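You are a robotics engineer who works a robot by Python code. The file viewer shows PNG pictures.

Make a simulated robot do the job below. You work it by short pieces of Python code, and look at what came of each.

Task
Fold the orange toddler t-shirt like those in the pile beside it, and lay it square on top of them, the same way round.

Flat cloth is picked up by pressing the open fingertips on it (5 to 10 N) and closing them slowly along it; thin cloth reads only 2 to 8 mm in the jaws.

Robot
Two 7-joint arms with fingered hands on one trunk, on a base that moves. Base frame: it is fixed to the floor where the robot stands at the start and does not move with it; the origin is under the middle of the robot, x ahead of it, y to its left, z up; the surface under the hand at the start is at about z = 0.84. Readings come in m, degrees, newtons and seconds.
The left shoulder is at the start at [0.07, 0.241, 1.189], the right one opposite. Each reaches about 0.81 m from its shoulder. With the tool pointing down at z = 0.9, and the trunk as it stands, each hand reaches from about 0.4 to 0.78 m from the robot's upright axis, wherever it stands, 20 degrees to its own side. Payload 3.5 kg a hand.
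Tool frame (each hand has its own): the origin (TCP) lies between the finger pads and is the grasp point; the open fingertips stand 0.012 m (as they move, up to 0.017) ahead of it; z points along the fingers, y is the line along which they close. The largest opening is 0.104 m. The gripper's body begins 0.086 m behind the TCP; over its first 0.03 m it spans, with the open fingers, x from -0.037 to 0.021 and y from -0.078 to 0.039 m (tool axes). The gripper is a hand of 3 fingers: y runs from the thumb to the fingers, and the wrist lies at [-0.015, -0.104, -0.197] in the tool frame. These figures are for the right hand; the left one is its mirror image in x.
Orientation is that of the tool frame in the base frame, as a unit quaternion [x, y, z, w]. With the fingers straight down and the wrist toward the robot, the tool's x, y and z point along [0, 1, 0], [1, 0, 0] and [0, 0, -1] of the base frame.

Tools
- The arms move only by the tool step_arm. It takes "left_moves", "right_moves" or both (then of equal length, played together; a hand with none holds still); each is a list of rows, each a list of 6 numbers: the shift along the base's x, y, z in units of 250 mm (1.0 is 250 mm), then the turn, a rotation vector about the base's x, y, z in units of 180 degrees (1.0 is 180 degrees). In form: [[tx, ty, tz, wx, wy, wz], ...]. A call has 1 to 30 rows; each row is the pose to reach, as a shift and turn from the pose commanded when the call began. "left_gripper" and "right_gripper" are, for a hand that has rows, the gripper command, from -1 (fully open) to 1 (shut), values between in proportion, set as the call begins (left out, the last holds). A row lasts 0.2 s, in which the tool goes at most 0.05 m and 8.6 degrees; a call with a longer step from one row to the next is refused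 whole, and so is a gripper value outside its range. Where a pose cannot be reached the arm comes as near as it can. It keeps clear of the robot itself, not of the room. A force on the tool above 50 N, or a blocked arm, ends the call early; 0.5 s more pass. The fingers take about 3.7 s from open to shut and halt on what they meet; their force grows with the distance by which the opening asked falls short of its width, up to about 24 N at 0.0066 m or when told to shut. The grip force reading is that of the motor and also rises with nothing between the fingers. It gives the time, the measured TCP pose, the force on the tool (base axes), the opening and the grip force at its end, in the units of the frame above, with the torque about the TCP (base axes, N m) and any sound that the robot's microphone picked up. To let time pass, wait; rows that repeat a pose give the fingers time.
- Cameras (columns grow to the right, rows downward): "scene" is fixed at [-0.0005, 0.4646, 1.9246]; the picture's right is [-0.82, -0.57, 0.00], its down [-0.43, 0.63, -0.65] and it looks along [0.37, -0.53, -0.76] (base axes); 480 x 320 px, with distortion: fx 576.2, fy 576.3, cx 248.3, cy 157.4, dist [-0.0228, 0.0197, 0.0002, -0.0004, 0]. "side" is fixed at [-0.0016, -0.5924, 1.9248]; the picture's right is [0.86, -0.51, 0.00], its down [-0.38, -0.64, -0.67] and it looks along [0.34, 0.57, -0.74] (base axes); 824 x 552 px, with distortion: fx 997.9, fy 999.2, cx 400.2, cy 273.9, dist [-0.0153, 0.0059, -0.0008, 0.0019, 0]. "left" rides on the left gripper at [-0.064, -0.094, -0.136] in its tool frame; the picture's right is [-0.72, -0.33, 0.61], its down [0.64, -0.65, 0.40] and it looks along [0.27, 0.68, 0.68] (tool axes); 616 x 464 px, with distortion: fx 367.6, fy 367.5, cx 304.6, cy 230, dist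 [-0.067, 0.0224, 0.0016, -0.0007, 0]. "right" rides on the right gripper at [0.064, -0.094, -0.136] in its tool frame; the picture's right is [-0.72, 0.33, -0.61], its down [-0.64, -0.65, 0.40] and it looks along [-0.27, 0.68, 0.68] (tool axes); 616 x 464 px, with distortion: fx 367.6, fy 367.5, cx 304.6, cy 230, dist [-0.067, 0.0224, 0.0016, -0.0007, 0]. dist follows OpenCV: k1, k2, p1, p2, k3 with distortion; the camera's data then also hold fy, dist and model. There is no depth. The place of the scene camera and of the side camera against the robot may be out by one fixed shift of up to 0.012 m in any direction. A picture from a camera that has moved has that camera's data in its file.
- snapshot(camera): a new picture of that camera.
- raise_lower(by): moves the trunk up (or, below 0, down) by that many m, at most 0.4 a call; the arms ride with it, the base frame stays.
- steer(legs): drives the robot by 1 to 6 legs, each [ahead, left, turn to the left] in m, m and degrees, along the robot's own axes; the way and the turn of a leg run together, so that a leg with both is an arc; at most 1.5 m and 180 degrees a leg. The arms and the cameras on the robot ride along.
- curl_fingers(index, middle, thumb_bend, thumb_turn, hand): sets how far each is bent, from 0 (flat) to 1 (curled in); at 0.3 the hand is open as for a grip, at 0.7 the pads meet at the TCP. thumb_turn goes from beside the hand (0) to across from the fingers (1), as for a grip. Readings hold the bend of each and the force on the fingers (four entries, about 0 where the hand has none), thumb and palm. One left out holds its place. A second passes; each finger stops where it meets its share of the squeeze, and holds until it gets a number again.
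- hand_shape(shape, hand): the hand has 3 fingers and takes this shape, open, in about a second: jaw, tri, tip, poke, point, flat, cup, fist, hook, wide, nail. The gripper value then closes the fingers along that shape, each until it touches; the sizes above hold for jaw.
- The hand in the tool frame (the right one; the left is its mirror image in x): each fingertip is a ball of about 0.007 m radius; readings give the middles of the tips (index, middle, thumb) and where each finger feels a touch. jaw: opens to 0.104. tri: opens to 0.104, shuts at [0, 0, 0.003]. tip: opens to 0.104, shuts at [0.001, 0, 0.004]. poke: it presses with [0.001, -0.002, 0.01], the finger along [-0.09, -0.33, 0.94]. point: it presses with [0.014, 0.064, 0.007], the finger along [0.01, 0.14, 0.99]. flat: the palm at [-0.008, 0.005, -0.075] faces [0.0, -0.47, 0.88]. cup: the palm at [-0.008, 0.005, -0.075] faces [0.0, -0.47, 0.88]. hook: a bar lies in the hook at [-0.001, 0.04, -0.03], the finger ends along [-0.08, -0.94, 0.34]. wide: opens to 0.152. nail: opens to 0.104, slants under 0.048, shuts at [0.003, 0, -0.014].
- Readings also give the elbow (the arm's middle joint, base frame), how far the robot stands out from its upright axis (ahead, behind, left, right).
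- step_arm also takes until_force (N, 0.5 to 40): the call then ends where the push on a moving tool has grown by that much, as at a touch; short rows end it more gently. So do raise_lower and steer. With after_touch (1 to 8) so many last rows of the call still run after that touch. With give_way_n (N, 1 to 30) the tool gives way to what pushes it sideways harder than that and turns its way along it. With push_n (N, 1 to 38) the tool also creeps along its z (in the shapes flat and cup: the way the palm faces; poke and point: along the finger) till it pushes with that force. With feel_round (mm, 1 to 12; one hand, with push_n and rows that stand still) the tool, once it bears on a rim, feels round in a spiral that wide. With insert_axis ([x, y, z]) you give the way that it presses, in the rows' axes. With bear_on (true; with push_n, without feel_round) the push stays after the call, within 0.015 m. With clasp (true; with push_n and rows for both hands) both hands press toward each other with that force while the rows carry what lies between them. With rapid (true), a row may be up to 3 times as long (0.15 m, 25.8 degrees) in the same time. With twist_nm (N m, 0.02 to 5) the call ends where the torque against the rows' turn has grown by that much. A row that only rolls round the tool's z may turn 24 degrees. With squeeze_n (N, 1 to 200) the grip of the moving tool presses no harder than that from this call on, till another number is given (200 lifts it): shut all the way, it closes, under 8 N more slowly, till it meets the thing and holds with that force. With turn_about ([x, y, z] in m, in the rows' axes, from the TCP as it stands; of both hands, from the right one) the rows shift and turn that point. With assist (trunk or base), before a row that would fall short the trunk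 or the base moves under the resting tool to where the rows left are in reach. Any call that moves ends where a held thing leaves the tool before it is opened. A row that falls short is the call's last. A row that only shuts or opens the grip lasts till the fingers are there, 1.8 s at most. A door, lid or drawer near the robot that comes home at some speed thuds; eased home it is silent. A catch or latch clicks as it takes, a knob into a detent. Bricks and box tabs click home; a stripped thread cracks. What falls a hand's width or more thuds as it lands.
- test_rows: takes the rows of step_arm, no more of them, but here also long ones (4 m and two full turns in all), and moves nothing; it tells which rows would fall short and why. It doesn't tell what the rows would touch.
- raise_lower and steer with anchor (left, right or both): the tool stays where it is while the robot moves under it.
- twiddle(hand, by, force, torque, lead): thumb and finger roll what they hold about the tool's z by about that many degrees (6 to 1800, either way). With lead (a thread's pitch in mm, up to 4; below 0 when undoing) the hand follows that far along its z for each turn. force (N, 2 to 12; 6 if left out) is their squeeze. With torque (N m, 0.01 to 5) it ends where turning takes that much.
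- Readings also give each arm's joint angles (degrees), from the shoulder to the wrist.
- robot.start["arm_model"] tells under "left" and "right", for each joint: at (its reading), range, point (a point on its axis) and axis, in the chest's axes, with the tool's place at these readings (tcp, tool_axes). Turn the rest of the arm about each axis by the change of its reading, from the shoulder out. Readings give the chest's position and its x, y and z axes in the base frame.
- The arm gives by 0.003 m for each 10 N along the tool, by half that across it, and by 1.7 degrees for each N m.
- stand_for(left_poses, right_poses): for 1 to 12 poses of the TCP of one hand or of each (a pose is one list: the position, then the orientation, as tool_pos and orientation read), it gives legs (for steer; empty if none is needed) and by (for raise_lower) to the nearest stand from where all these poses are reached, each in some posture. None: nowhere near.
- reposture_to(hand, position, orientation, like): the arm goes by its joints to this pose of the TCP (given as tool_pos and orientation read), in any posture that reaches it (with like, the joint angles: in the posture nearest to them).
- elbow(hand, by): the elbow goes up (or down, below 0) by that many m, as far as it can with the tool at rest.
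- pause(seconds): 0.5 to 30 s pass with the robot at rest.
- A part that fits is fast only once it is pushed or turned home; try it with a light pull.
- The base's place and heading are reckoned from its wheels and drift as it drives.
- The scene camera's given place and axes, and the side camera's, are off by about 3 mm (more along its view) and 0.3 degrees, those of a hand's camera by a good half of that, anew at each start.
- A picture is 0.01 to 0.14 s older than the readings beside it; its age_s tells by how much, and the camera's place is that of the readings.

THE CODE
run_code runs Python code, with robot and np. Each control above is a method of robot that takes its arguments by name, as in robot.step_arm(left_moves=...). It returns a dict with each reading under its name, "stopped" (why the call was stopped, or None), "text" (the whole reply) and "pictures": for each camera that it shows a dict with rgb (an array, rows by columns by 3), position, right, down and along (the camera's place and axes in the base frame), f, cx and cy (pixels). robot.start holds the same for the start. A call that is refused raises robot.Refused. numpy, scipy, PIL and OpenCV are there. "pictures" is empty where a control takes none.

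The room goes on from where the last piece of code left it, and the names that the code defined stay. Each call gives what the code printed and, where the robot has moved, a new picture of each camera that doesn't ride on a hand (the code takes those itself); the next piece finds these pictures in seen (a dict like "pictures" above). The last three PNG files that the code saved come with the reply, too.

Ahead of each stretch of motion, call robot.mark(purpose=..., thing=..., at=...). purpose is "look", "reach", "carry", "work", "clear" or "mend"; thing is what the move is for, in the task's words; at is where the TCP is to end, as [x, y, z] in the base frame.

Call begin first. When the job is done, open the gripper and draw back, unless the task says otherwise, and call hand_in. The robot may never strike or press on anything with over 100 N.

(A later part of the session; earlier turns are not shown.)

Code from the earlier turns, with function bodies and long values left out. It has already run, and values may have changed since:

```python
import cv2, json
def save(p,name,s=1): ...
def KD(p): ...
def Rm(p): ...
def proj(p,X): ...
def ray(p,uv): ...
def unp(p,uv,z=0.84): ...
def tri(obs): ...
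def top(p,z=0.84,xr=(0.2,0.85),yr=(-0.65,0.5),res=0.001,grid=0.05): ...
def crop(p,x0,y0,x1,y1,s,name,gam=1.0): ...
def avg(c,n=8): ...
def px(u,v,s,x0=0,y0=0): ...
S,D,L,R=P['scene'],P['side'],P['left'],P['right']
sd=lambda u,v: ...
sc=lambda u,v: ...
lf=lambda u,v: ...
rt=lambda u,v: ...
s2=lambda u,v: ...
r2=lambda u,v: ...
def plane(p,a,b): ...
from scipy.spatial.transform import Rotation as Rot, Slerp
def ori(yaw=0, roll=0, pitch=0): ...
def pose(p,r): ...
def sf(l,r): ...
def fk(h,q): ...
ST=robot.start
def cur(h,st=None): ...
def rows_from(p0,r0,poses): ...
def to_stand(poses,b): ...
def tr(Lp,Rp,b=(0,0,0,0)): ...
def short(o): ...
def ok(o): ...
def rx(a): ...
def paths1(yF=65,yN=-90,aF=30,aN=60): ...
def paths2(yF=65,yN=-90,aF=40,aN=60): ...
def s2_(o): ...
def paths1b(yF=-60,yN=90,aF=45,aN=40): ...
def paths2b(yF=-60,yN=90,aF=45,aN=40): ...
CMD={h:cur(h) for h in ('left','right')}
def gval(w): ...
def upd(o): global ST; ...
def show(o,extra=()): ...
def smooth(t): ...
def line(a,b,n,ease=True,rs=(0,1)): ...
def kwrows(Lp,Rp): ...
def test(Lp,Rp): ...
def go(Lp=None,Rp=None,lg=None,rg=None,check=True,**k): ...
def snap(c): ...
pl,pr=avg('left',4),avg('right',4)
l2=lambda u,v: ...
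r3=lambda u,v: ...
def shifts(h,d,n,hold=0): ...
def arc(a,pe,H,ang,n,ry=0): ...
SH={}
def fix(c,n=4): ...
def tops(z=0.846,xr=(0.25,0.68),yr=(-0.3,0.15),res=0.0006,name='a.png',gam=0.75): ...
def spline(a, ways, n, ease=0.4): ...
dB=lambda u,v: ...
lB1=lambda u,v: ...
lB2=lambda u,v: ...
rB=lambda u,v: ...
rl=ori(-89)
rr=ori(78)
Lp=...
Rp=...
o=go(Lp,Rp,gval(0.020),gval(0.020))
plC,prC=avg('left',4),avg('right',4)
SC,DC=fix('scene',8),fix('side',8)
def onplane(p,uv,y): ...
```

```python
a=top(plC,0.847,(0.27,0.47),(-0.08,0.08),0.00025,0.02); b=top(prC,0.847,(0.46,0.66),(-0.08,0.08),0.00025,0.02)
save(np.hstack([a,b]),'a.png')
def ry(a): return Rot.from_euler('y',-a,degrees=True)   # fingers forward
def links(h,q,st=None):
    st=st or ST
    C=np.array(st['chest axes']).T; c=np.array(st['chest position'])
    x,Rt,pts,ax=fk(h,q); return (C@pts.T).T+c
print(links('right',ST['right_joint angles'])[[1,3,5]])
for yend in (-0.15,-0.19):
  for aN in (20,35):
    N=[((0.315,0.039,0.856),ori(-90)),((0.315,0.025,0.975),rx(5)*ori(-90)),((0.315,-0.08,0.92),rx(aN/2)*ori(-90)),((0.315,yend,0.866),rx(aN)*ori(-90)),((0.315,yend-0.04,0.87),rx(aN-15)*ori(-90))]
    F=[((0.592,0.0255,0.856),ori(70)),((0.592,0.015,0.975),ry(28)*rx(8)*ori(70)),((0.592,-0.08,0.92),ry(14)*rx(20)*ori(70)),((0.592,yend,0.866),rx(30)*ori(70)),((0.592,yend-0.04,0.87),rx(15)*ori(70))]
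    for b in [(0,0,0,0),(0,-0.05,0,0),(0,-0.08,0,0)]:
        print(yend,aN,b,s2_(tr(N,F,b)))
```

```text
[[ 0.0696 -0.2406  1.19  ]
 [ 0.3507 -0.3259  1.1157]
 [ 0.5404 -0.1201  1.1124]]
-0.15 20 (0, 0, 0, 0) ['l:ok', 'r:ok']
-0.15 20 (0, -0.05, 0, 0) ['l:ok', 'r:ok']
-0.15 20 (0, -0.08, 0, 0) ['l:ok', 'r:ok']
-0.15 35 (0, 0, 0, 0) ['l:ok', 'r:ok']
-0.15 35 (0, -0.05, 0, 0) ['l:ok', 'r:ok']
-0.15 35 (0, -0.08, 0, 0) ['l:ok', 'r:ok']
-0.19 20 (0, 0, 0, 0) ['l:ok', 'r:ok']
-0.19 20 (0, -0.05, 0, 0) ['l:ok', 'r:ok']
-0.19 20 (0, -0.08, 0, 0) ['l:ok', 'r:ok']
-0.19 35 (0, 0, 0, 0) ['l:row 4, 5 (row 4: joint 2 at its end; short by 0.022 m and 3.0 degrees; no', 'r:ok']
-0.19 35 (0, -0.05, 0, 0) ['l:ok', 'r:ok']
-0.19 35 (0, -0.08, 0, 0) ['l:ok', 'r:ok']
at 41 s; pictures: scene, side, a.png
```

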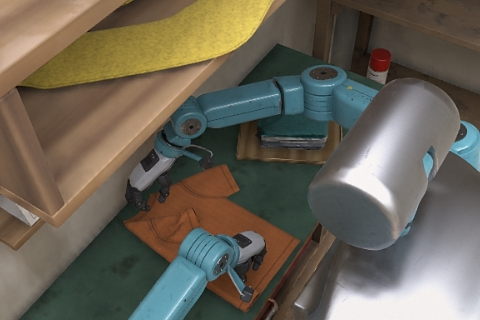

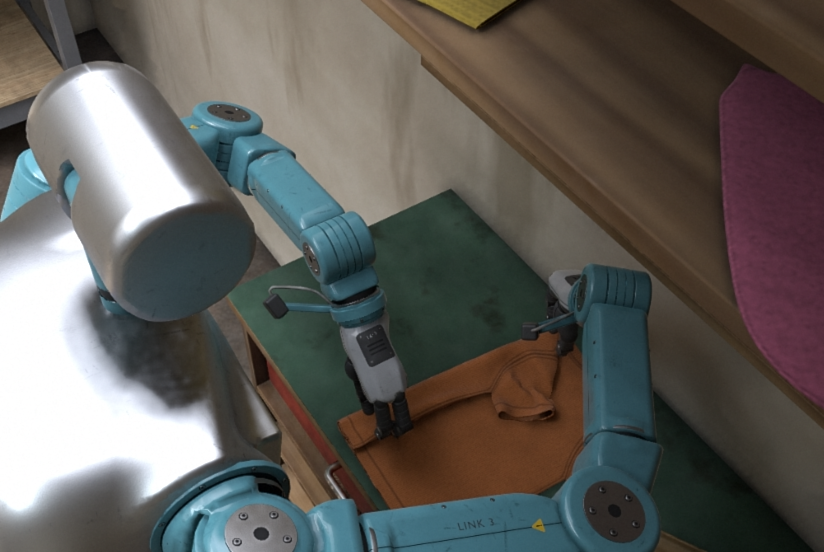

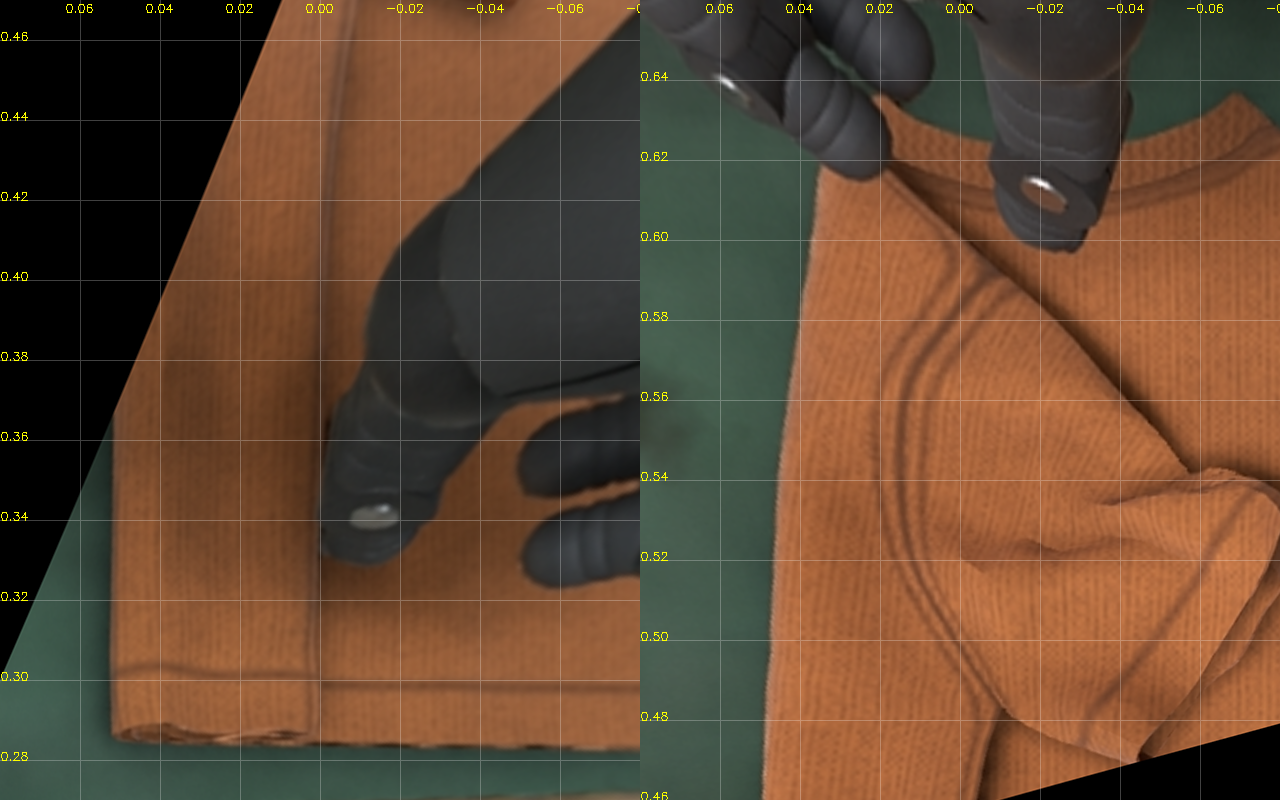

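```python
robot.mark(purpose='reach',thing='folded left edge of the orange t-shirt',at=[0.592,0.029,0.855])
Lp=spline(CMD['left'],[((0.314,0.034,0.884),ori(-90)),((0.314,0.041,0.8555),ori(-90))],8)
Rp=spline(CMD['right'],[((0.587,0.021,0.884),ori(68)),((0.592,0.029,0.8555),ori(72))],8)
o=go(Lp,Rp); show(o)
save(snap('left'),'b.png',2);save(snap('right'),'c.png',2)
```

```text
t 43.6 stopped None
left [0.3136, 0.0403, 0.8553] F [-0.4, -0.9, 1.5] open 0.0215 gf 0.1 ff [0.0, 0.1, 0.1, 0.0, 0.1, 0.1] tips [[-0.0061, 0.0162, 0.0038], [0.0112, 0.0182, 0.004], [-0.0006, -0.0186, 0.003]]
right [0.5921, 0.0284, 0.8555] F [-1.0, -0.8, 1.4] open 0.021 gf 0.1 ff [0.0, 0.0, 0.0, 0.0, 0.0, 0.0] tips [[0.0064, 0.0167, 0.0038], [-0.0109, 0.0185, 0.0042], [0.0003, -0.0178, 0.003]]
at 44 s; pictures: scene, side, b.png, c.png
```

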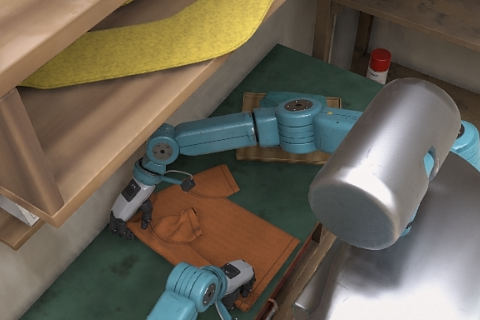

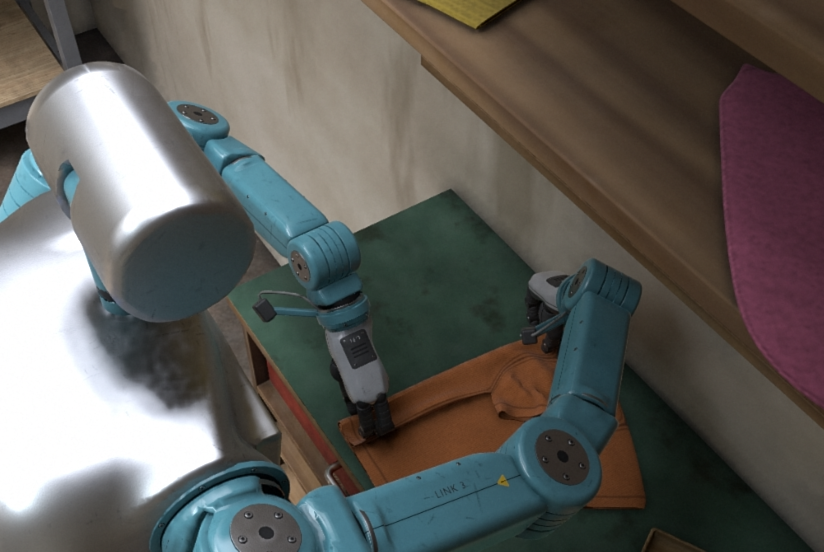

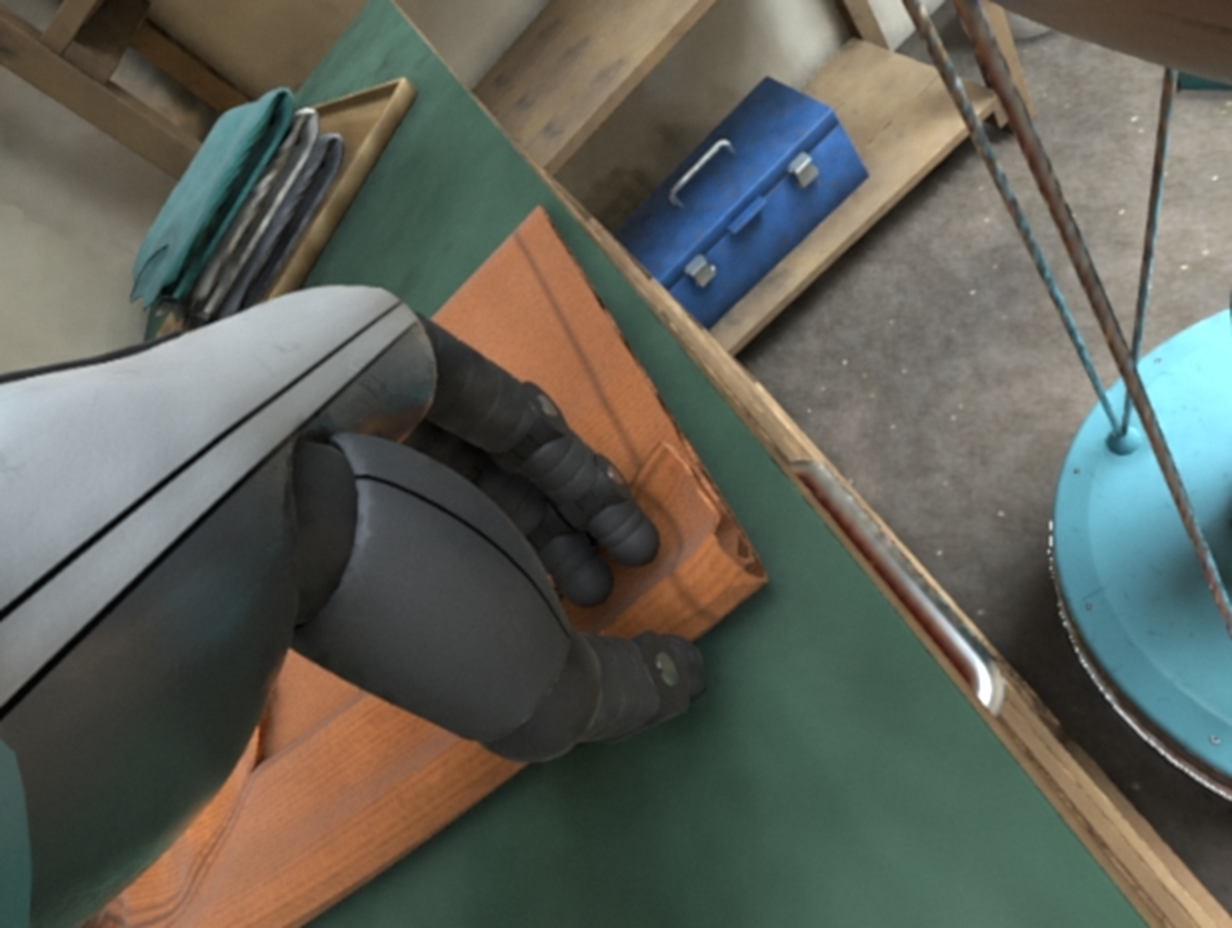

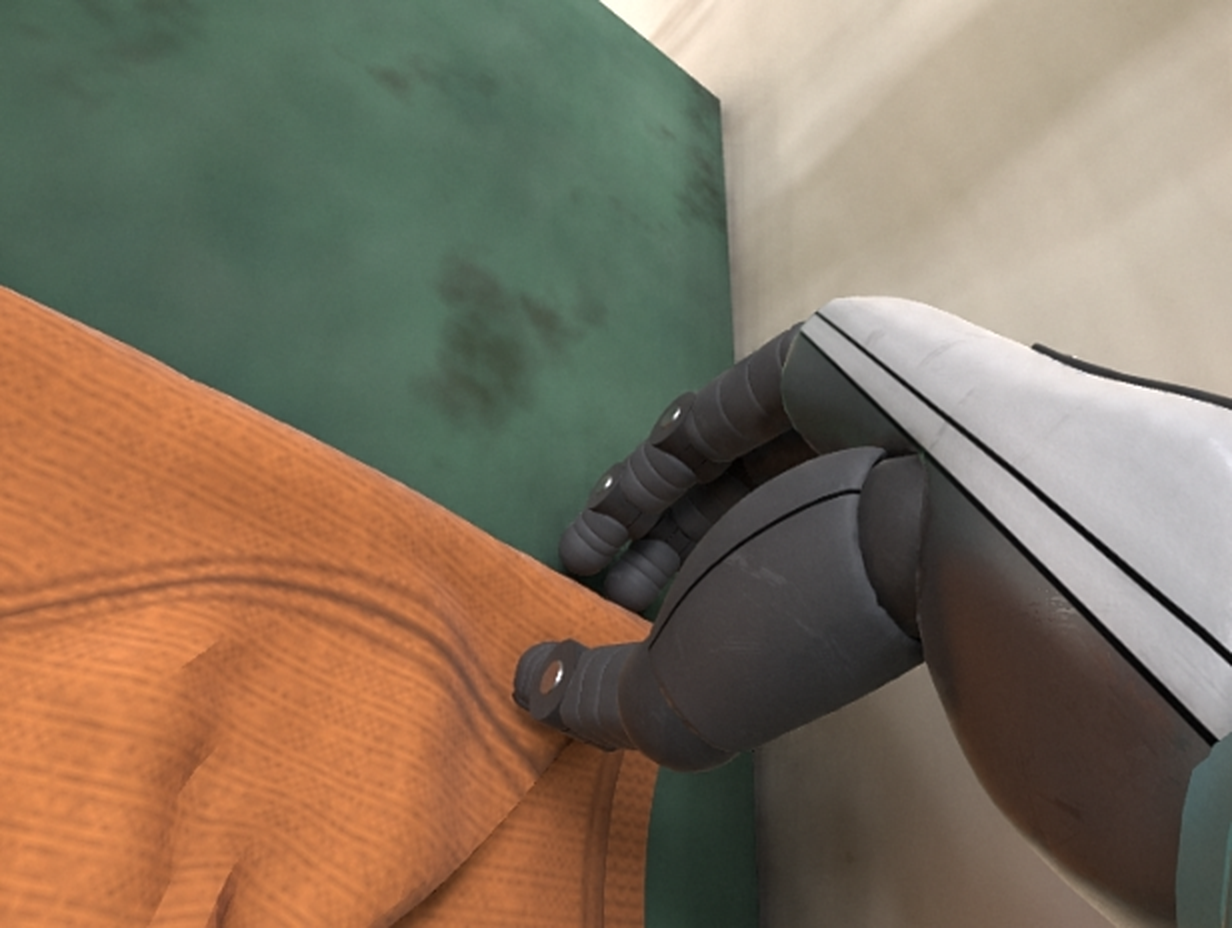

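```python
o=go(shifts('left',(0,-0.004,0),4,2),shifts('right',(0.001,0.002,0),4,2),1,1); show(o)
pl_,pr_=avg('left',4),avg('right',4)
crop(pl_,240,220,420,400,6,'a.png',0.8); crop(pr_,190,220,370,400,6,'b.png',0.9)
```

```text
t 46.4 stopped None
left [0.3135, 0.0371, 0.8559] F [0.3, 0.5, 1.5] open 0.0 gf 23.9 ff [0.0, 0.1, 0.0, 0.1, 0.0, 0.0] tips [[-0.0076, 0.004, 0.0051], [0.0093, 0.0008, 0.0031], [-0.0016, -0.0088, 0.0042]]
right [0.5933, 0.03, 0.8561] F [-1.3, -0.6, 2.2] open 0.0 gf 23.8 ff [0.0, 0.0, 0.0, 0.0, 0.0, 0.0] tips [[0.0056, 0.003, 0.0038], [-0.0117, 0.0035, 0.0038], [-0.0003, -0.0073, 0.0039]]
at 47 s; pictures: scene, side, a.png, b.png
```

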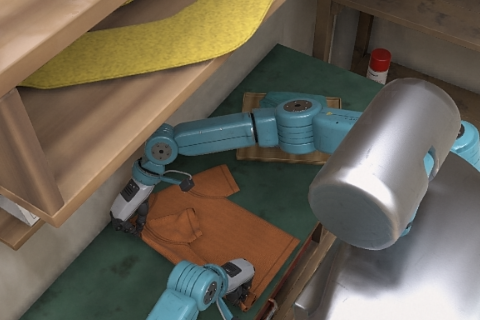

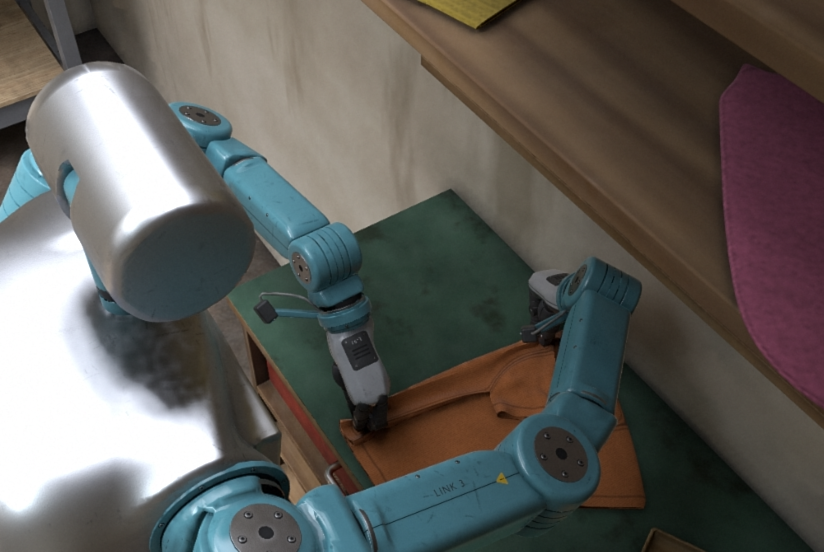

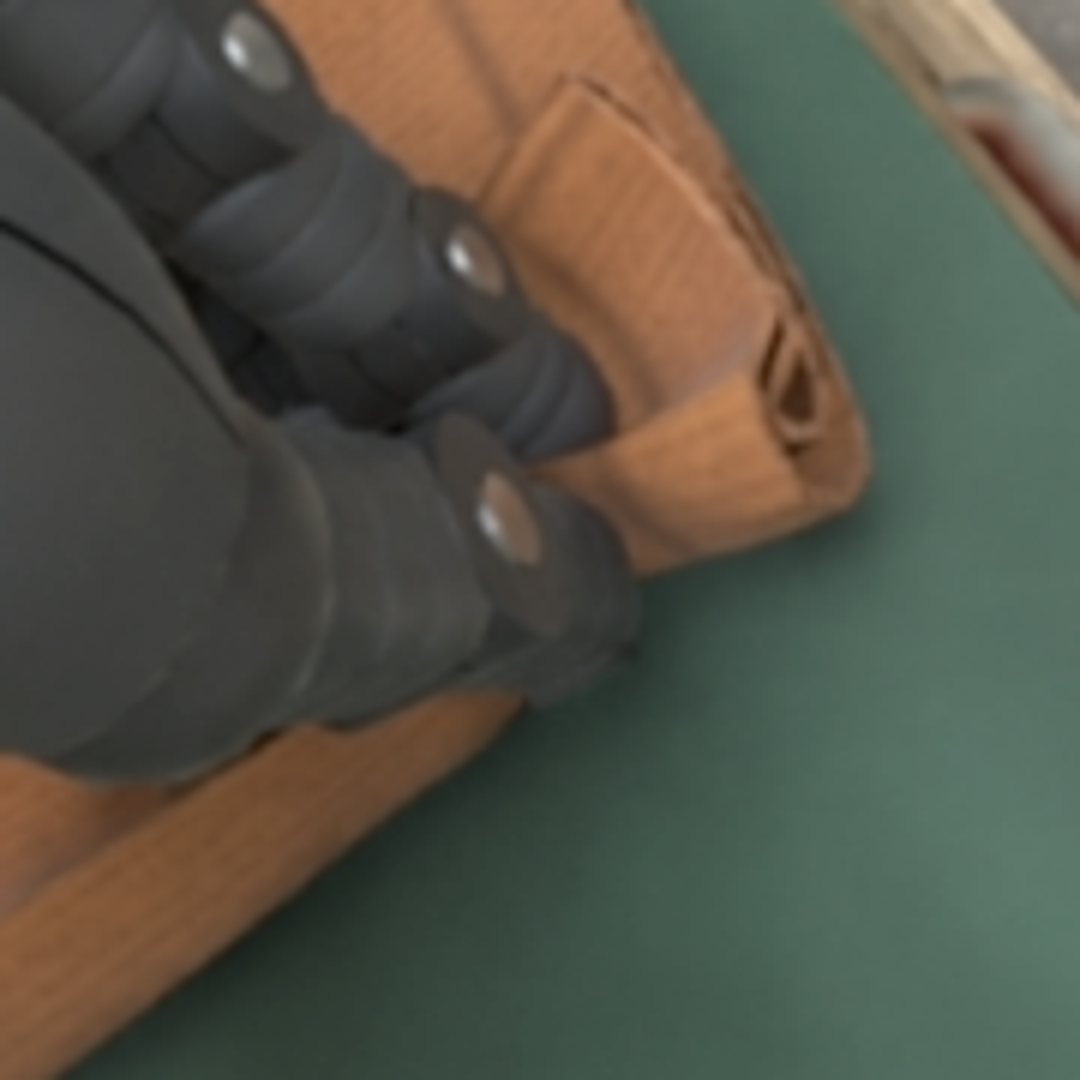

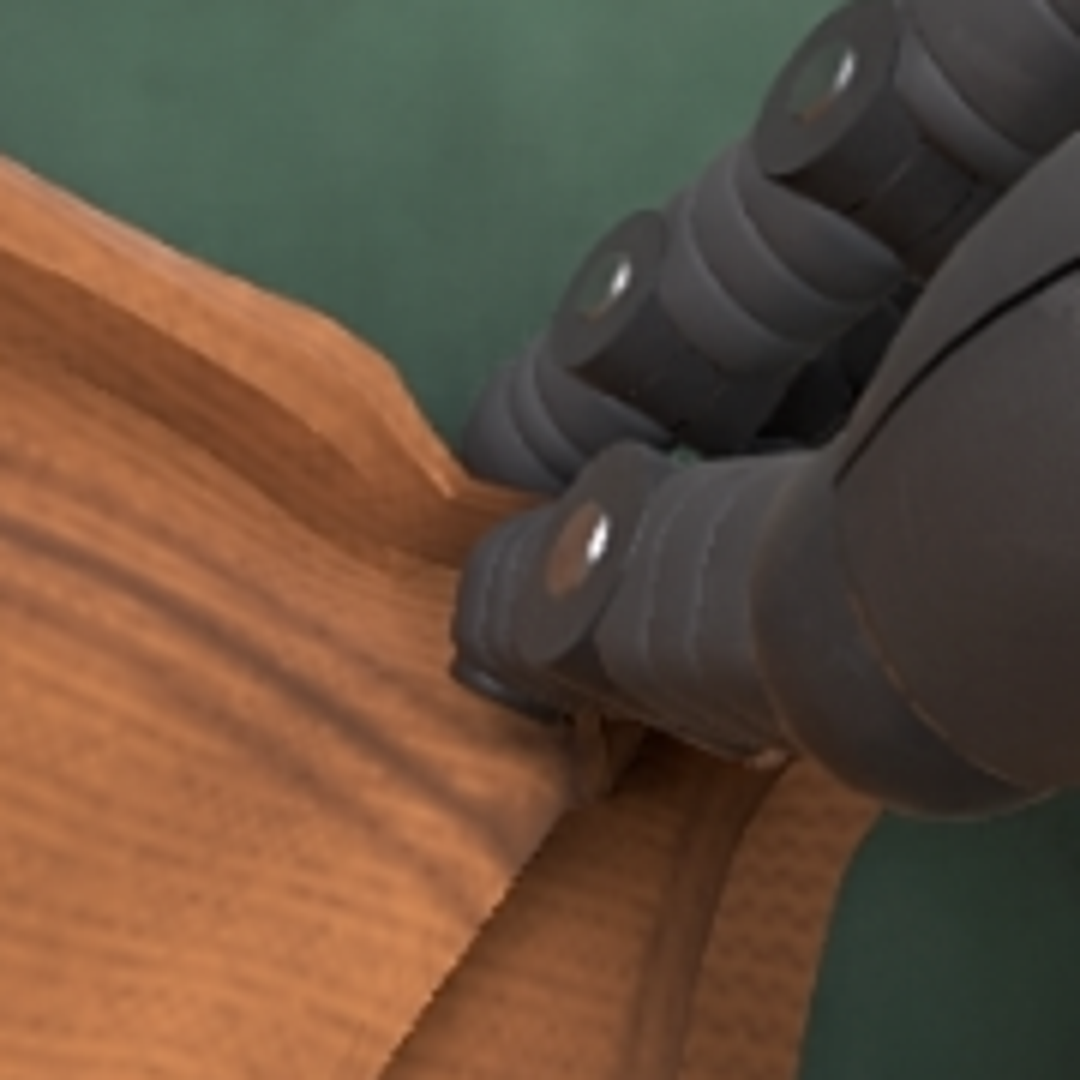

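```python
robot.mark(purpose='work',thing='body of the orange t-shirt',at=[0.593,0.015,0.972])
rl=ori(-90); rr=ori(72)
Lp=spline(CMD['left'],[((0.314,0.036,0.885),rl),((0.314,0.032,0.93),rx(2)*rl),((0.314,0.018,0.972),rx(5)*rl)],11)
Rp=spline(CMD['right'],[((0.593,0.031,0.885),ry(11)*rr),((0.593,0.029,0.93),ry(22)*rx(3)*rr),((0.593,0.015,0.972),ry(30)*rx(8)*rr)],11)
o=go(Lp,Rp); show(o)
save(snap('left'),'b.png',2);save(snap('right'),'c.png',2); tops(z=0.843,yr=(-0.27,0.2))
```

```text
t 49.1 stopped None
left [0.3137, 0.0173, 0.9714] F [1.0, -0.9, -0.1] open 0.0 gf 23.7 ff [0.0, 0.0, 0.0, 0.1, 0.1, 0.0] tips [[-0.0076, 0.004, 0.0051], [0.0093, 0.0008, 0.0031], [-0.0016, -0.0088, 0.0042]]
right [0.5934, 0.0141, 0.9721] F [-1.1, -0.3, -1.5] open 0.0 gf 23.6 ff [0.0, 0.0, 0.0, 0.0, 0.0, 0.0] tips [[0.0056, 0.003, 0.0038], [-0.0117, 0.0035, 0.0038], [-0.0004, -0.009, 0.0043]]
at 51 s; pictures: scene, side, b.png, c.png, a.png
```

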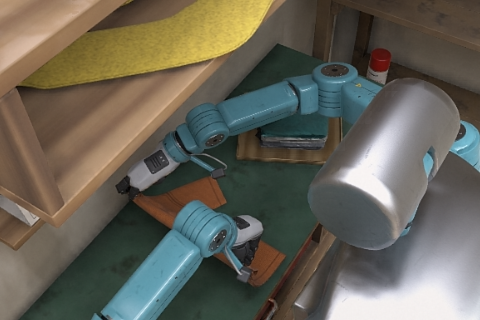

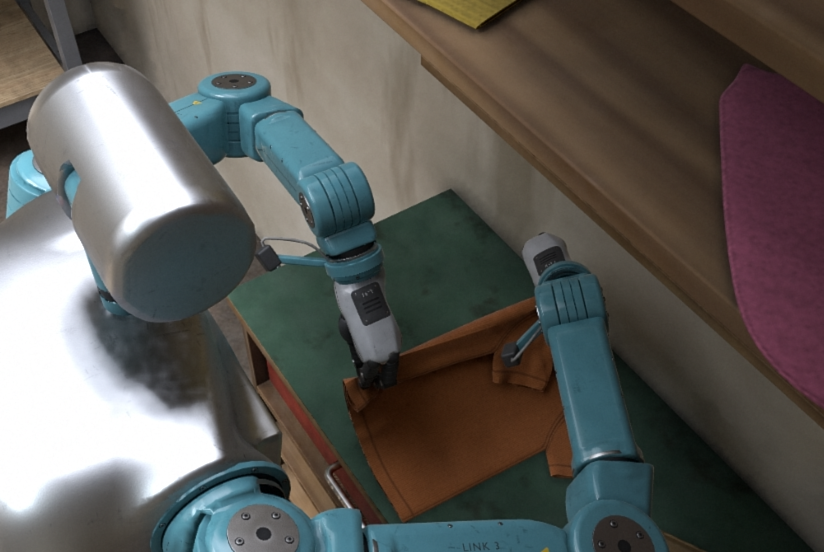

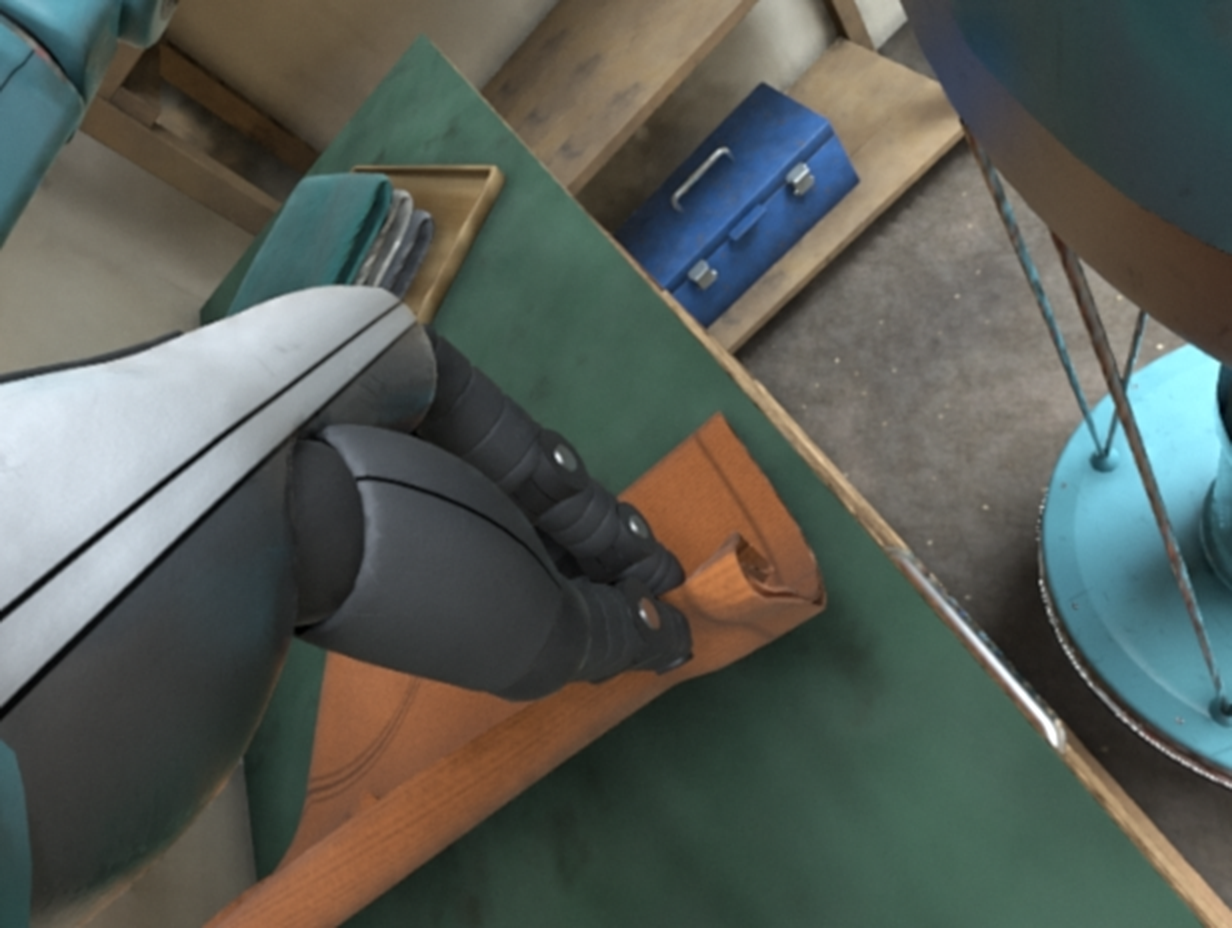

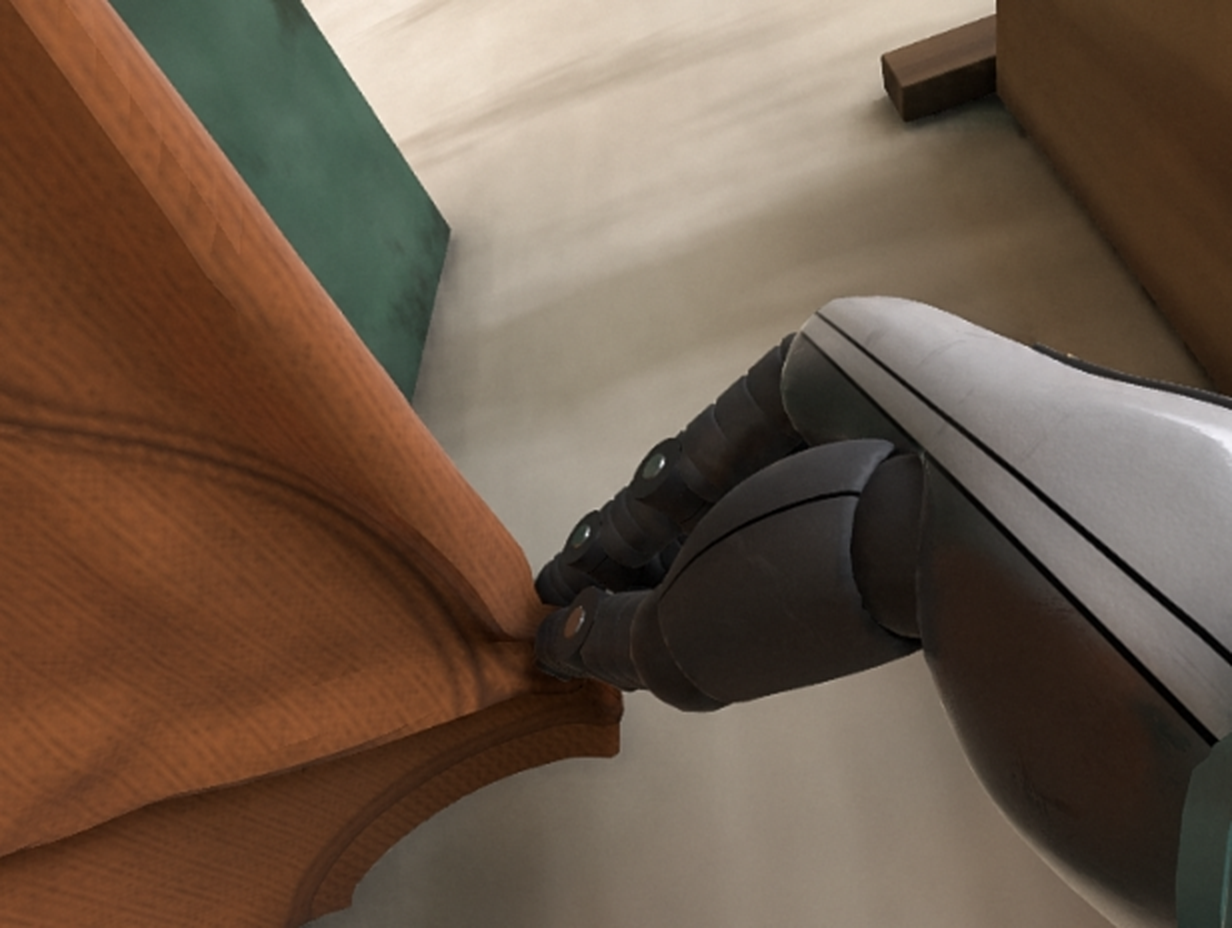

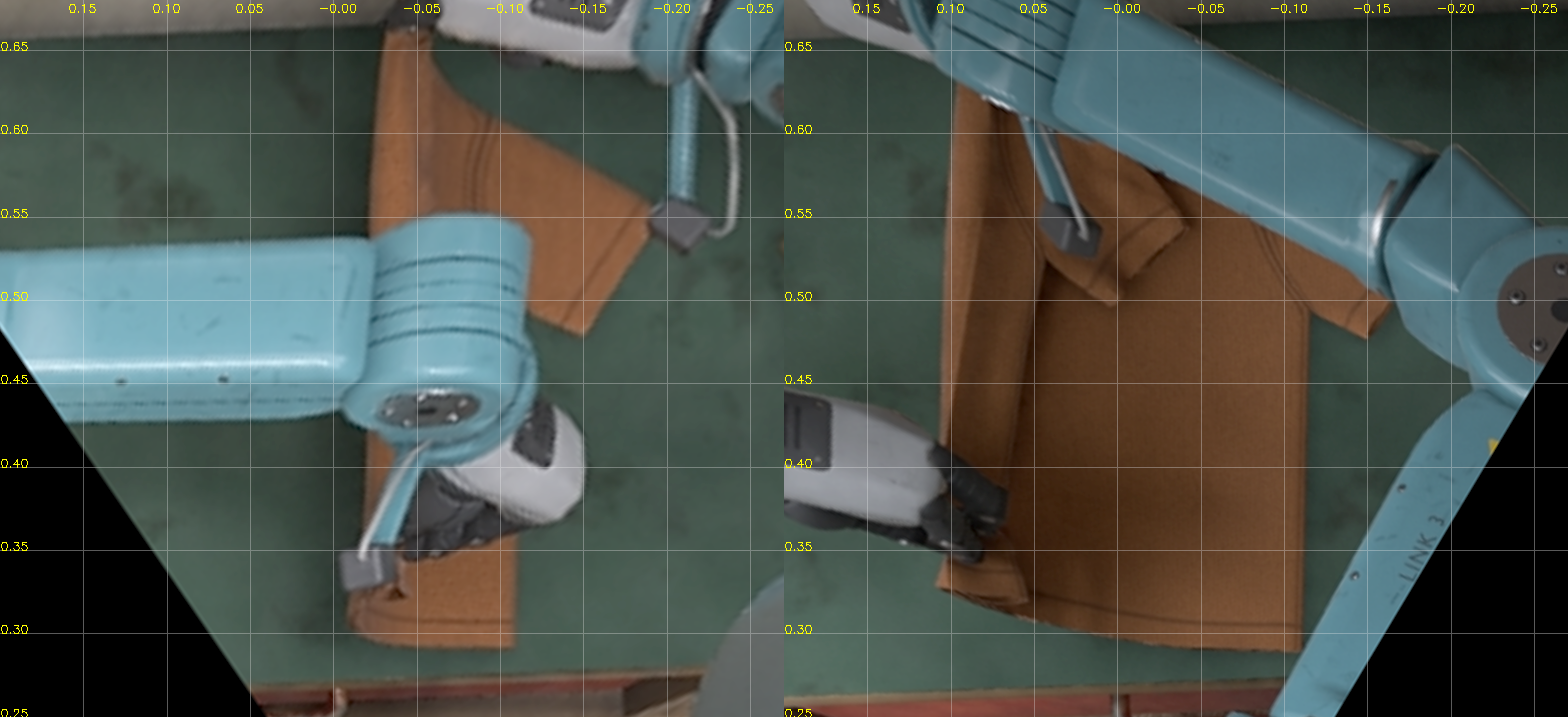

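```python
robot.mark(purpose='work',thing='body of the orange t-shirt',at=[0.595,-0.170,0.867])
Lp=spline(CMD['left'],[((0.315,-0.035,0.958),rx(11)*rl),((0.316,-0.085,0.918),rx(18)*rl),((0.317,-0.130,0.885),rx(25)*rl),((0.317,-0.176,0.867),rx(30)*rl)],15)
Rp=spline(CMD['right'],[((0.594,-0.036,0.960),ry(26)*rx(15)*rr),((0.595,-0.084,0.92),ry(17)*rx(23)*rr),((0.596,-0.127,0.886),ry(8)*rx(29)*rr),((0.596,-0.170,0.867),ry(3)*rx(33)*rr)],15)
o=go(Lp,Rp); show(o); print(o['left_elbow'],o['right_elbow'],links('right',o['right_joint angles'])[5])
save(snap('left'),'b.png',2);save(snap('right'),'c.png',2); tops(z=0.848,yr=(-0.32,0.1))
```

```text
t 54.1 stopped None
left [0.3163, -0.1762, 0.8668] F [1.9, 0.4, 1.4] open 0.0 gf 24.2 ff [0.0, 0.0, 0.1, 0.0, 0.0, 0.0] tips [[-0.0076, 0.004, 0.0051], [0.0087, 0.0018, 0.0032], [0.0005, -0.0093, 0.0041]]
right [0.5967, -0.1708, 0.8671] F [-0.7, 1.3, 1.0] open 0.0 gf 23.6 ff [0.1, 0.1, 0.1, 0.0, 0.0, 0.0] tips [[0.0064, 0.0018, 0.0038], [-0.0117, 0.0035, 0.0038], [-0.0004, -0.009, 0.0043]]
[0.32, 0.093, 1.102] [0.303, -0.37, 1.046] [ 0.5741 -0.3651  0.9753]
at 54 s; pictures: scene, side, b.png, c.png, a.png
```

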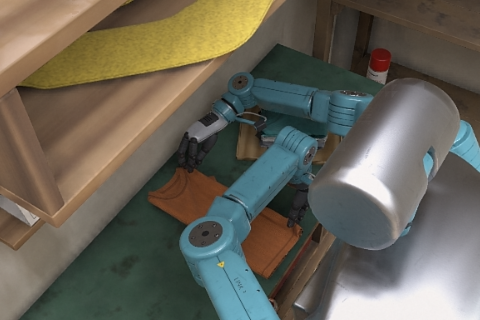

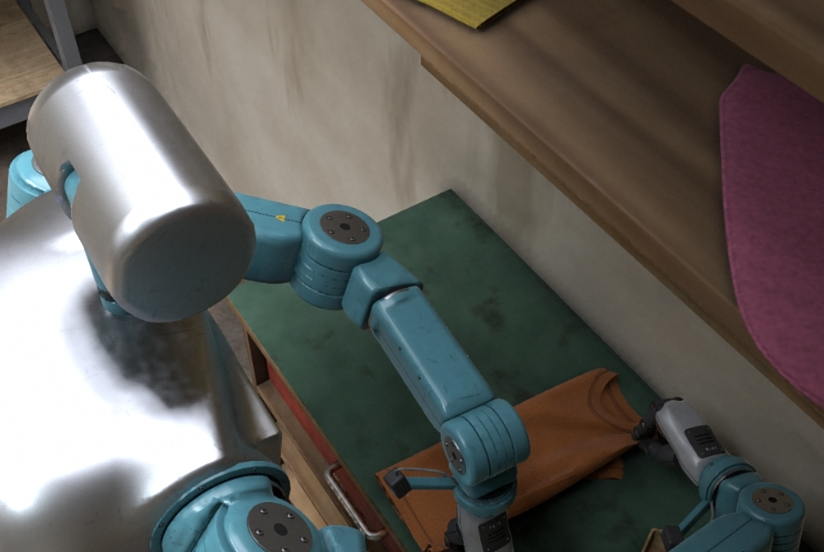

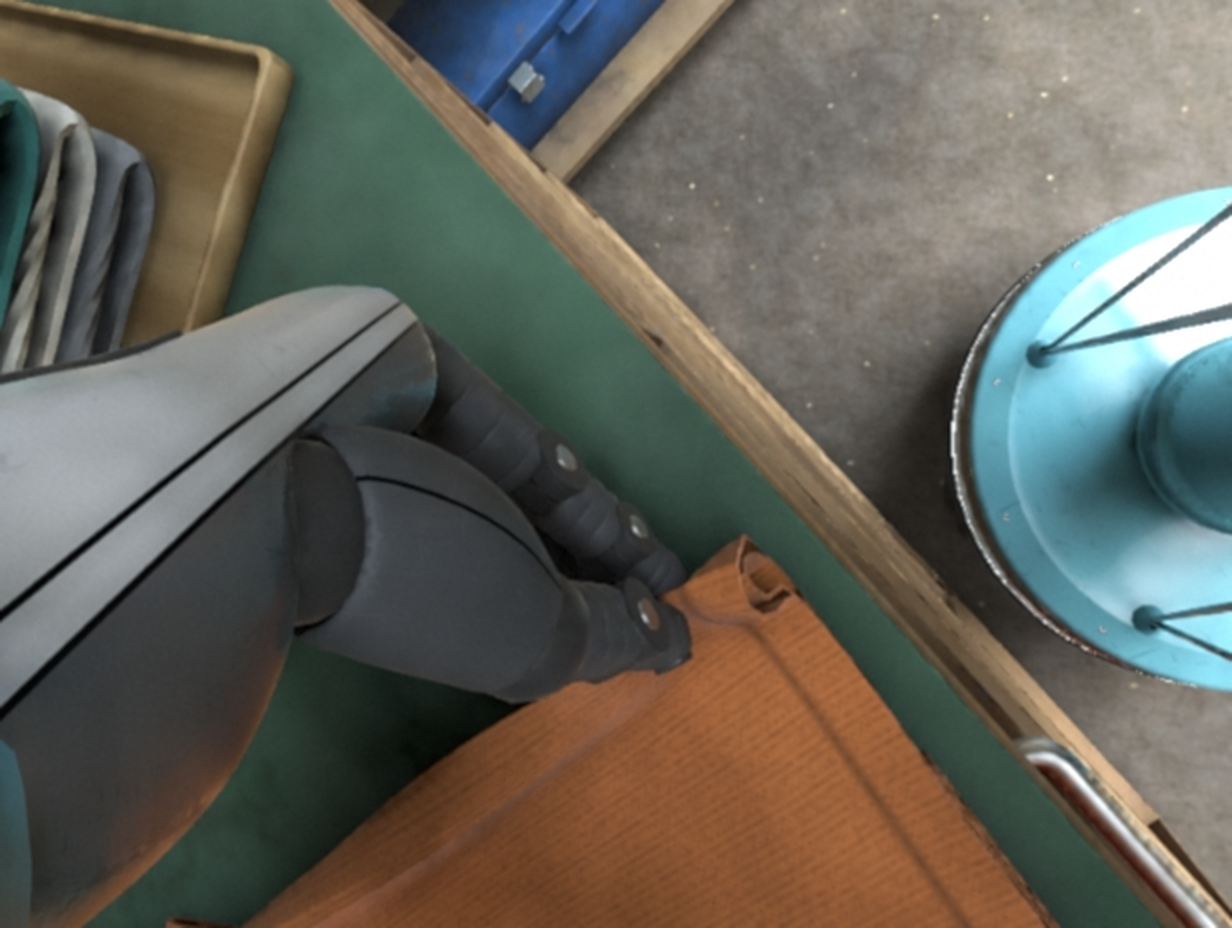

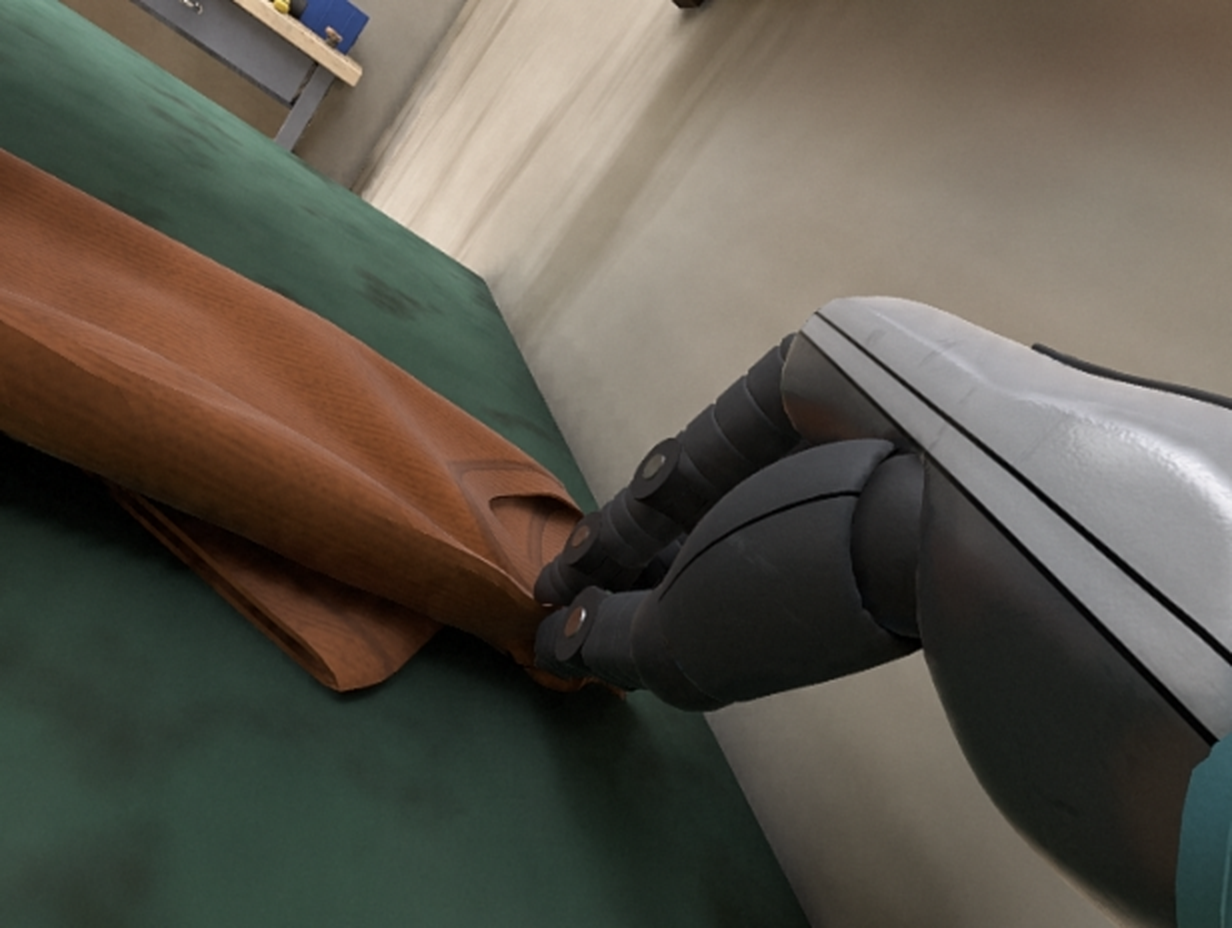

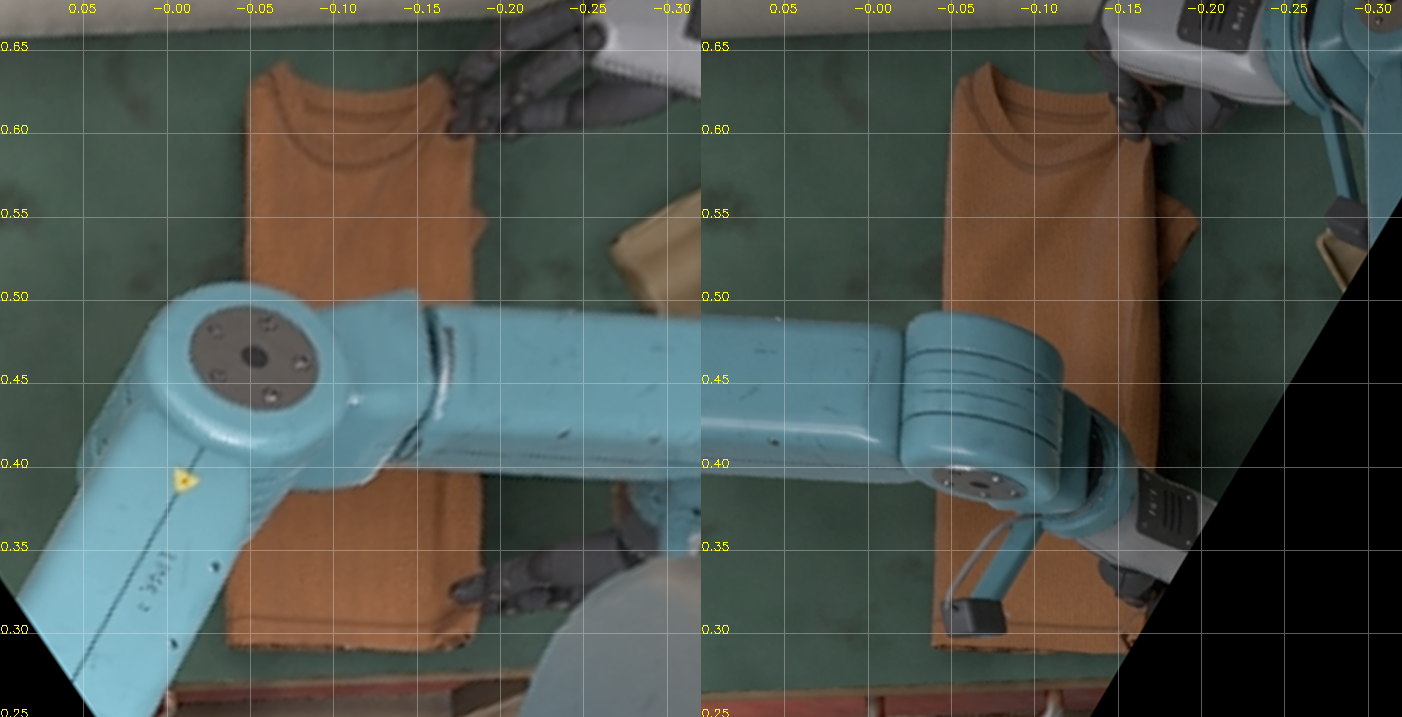

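```python
S0=dict(S); S0['position']=S['position']+SH['scene']
s2=lambda u,v:(S0,px(u,v,11,230,80))
for k,o in {'cL':[s2(297,490),r2(648,348)],'cR':[s2(325,238),r2(1048,370)],'shL':[s2(392,598),r2(505,430)],
  'nearL':[s2(1072,600),(pl,px(735,190,8,90,40)),(plC,px(905,378,5))],'nearR':[s2(1045,182),(pl,px(465,238,8,90,40)),(plC,px(725,403,5))],
  'trayNL':[(pl,px(1160,160,8,90,40)),(plC,px(1205,355,5)),(snap('left'),px(272,50,2))],'trayFL':[s2(70,845),r2(205,130)],'trayFR':[s2(160,138),r2(1208,215)]}.items():
    print(k,tri(o))
PH=np.radians(29.7)
def pilegrid(p,z,res=0.0004,ur=(-0.04,0.22),vr=(-0.12,0.12),O=(0.408,-0.472)):
    us=np.arange(ur[1],ur[0],-res); vs=np.arange(vr[1],vr[0],-res); V,U=np.meshgrid(vs,us)
    X=O[0]+U*np.cos(PH)-V*np.sin(PH); Y=O[1]+U*np.sin(PH)+V*np.cos(PH)
    uv=proj(p,np.c_[X.ravel(),Y.ravel(),np.full(X.size,z)]).astype(np.float32)
    im=np.ascontiguousarray(cv2.remap(p['rgb'],uv[:,0].reshape(X.shape),uv[:,1].reshape(X.shape),cv2.INTER_CUBIC))
    im=(255*(im/255.)**0.75).astype(np.uint8); ov=im.copy()
    for u in np.arange(-0.04,0.22,0.02):
        r=int(round((ur[1]-u)/res)); cv2.line(ov,(0,r),(im.shape[1],r),(255,255,255),1); cv2.putText(im,'%.2f'%u,(0,r),0,0.4,(255,255,0),1); cv2.putText(ov,'%.2f'%u,(0,r),0,0.4,(255,255,0),1)
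    for v in np.arange(-0.1,0.12,0.02):
        c=int(round((vr[1]-v)/res)); cv2.line(ov,(c,0),(c,im.shape[0]),(255,255,255),1); cv2.putText(im,'%.2f'%v,(c-15,12),0,0.4,(255,255,0),1); cv2.putText(ov,'%.2f'%v,(c-15,12),0,0.4,(255,255,0),1)
    return cv2.addWeighted(ov,0.2,im,0.8,0)
save(np.hstack([pilegrid(S0,0.902),pilegrid(R,0.902)]),'a.png')
```

```text
cL (array([ 0.5311, -0.3521,  0.8953]), [np.float64(0.0006511747907773938), np.float64(0.0006511747907773537)])
cR (array([ 0.5753, -0.4296,  0.8869]), [np.float64(0.0005512537553118852), np.float64(0.0005512537553119526)])
shL (array([ 0.5033, -0.3404,  0.8897]), [np.float64(0.004087866309752117), np.float64(0.004087866309752093)])
nearL (array([ 0.3703, -0.4177,  0.8986]), [np.float64(0.001622863101688096), np.float64(0.0011211393333143821), np.float64(0.0005046209578695069)])
nearR (array([ 0.4384, -0.5228,  0.9054]), [np.float64(0.0005962854524541554), np.float64(0.0008588122900408213), np.float64(0.0014401643987194646)])
trayNL (array([ 0.3085, -0.3931,  0.8533]), [np.float64(0.000372011101280358), np.float64(0.00031933776101311656), np.float64(0.00021278871966976188)])
trayFL (array([ 0.5354, -0.2708,  0.8488]), [np.float64(0.001518477354549736), np.float64(0.0015184773545498175)])
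trayFR (array([ 0.6514, -0.472 ,  0.8449]), [np.float64(0.0009077958115546815), np.float64(0.0009077958115542759)])
at 54 s; pictures: a.png
```

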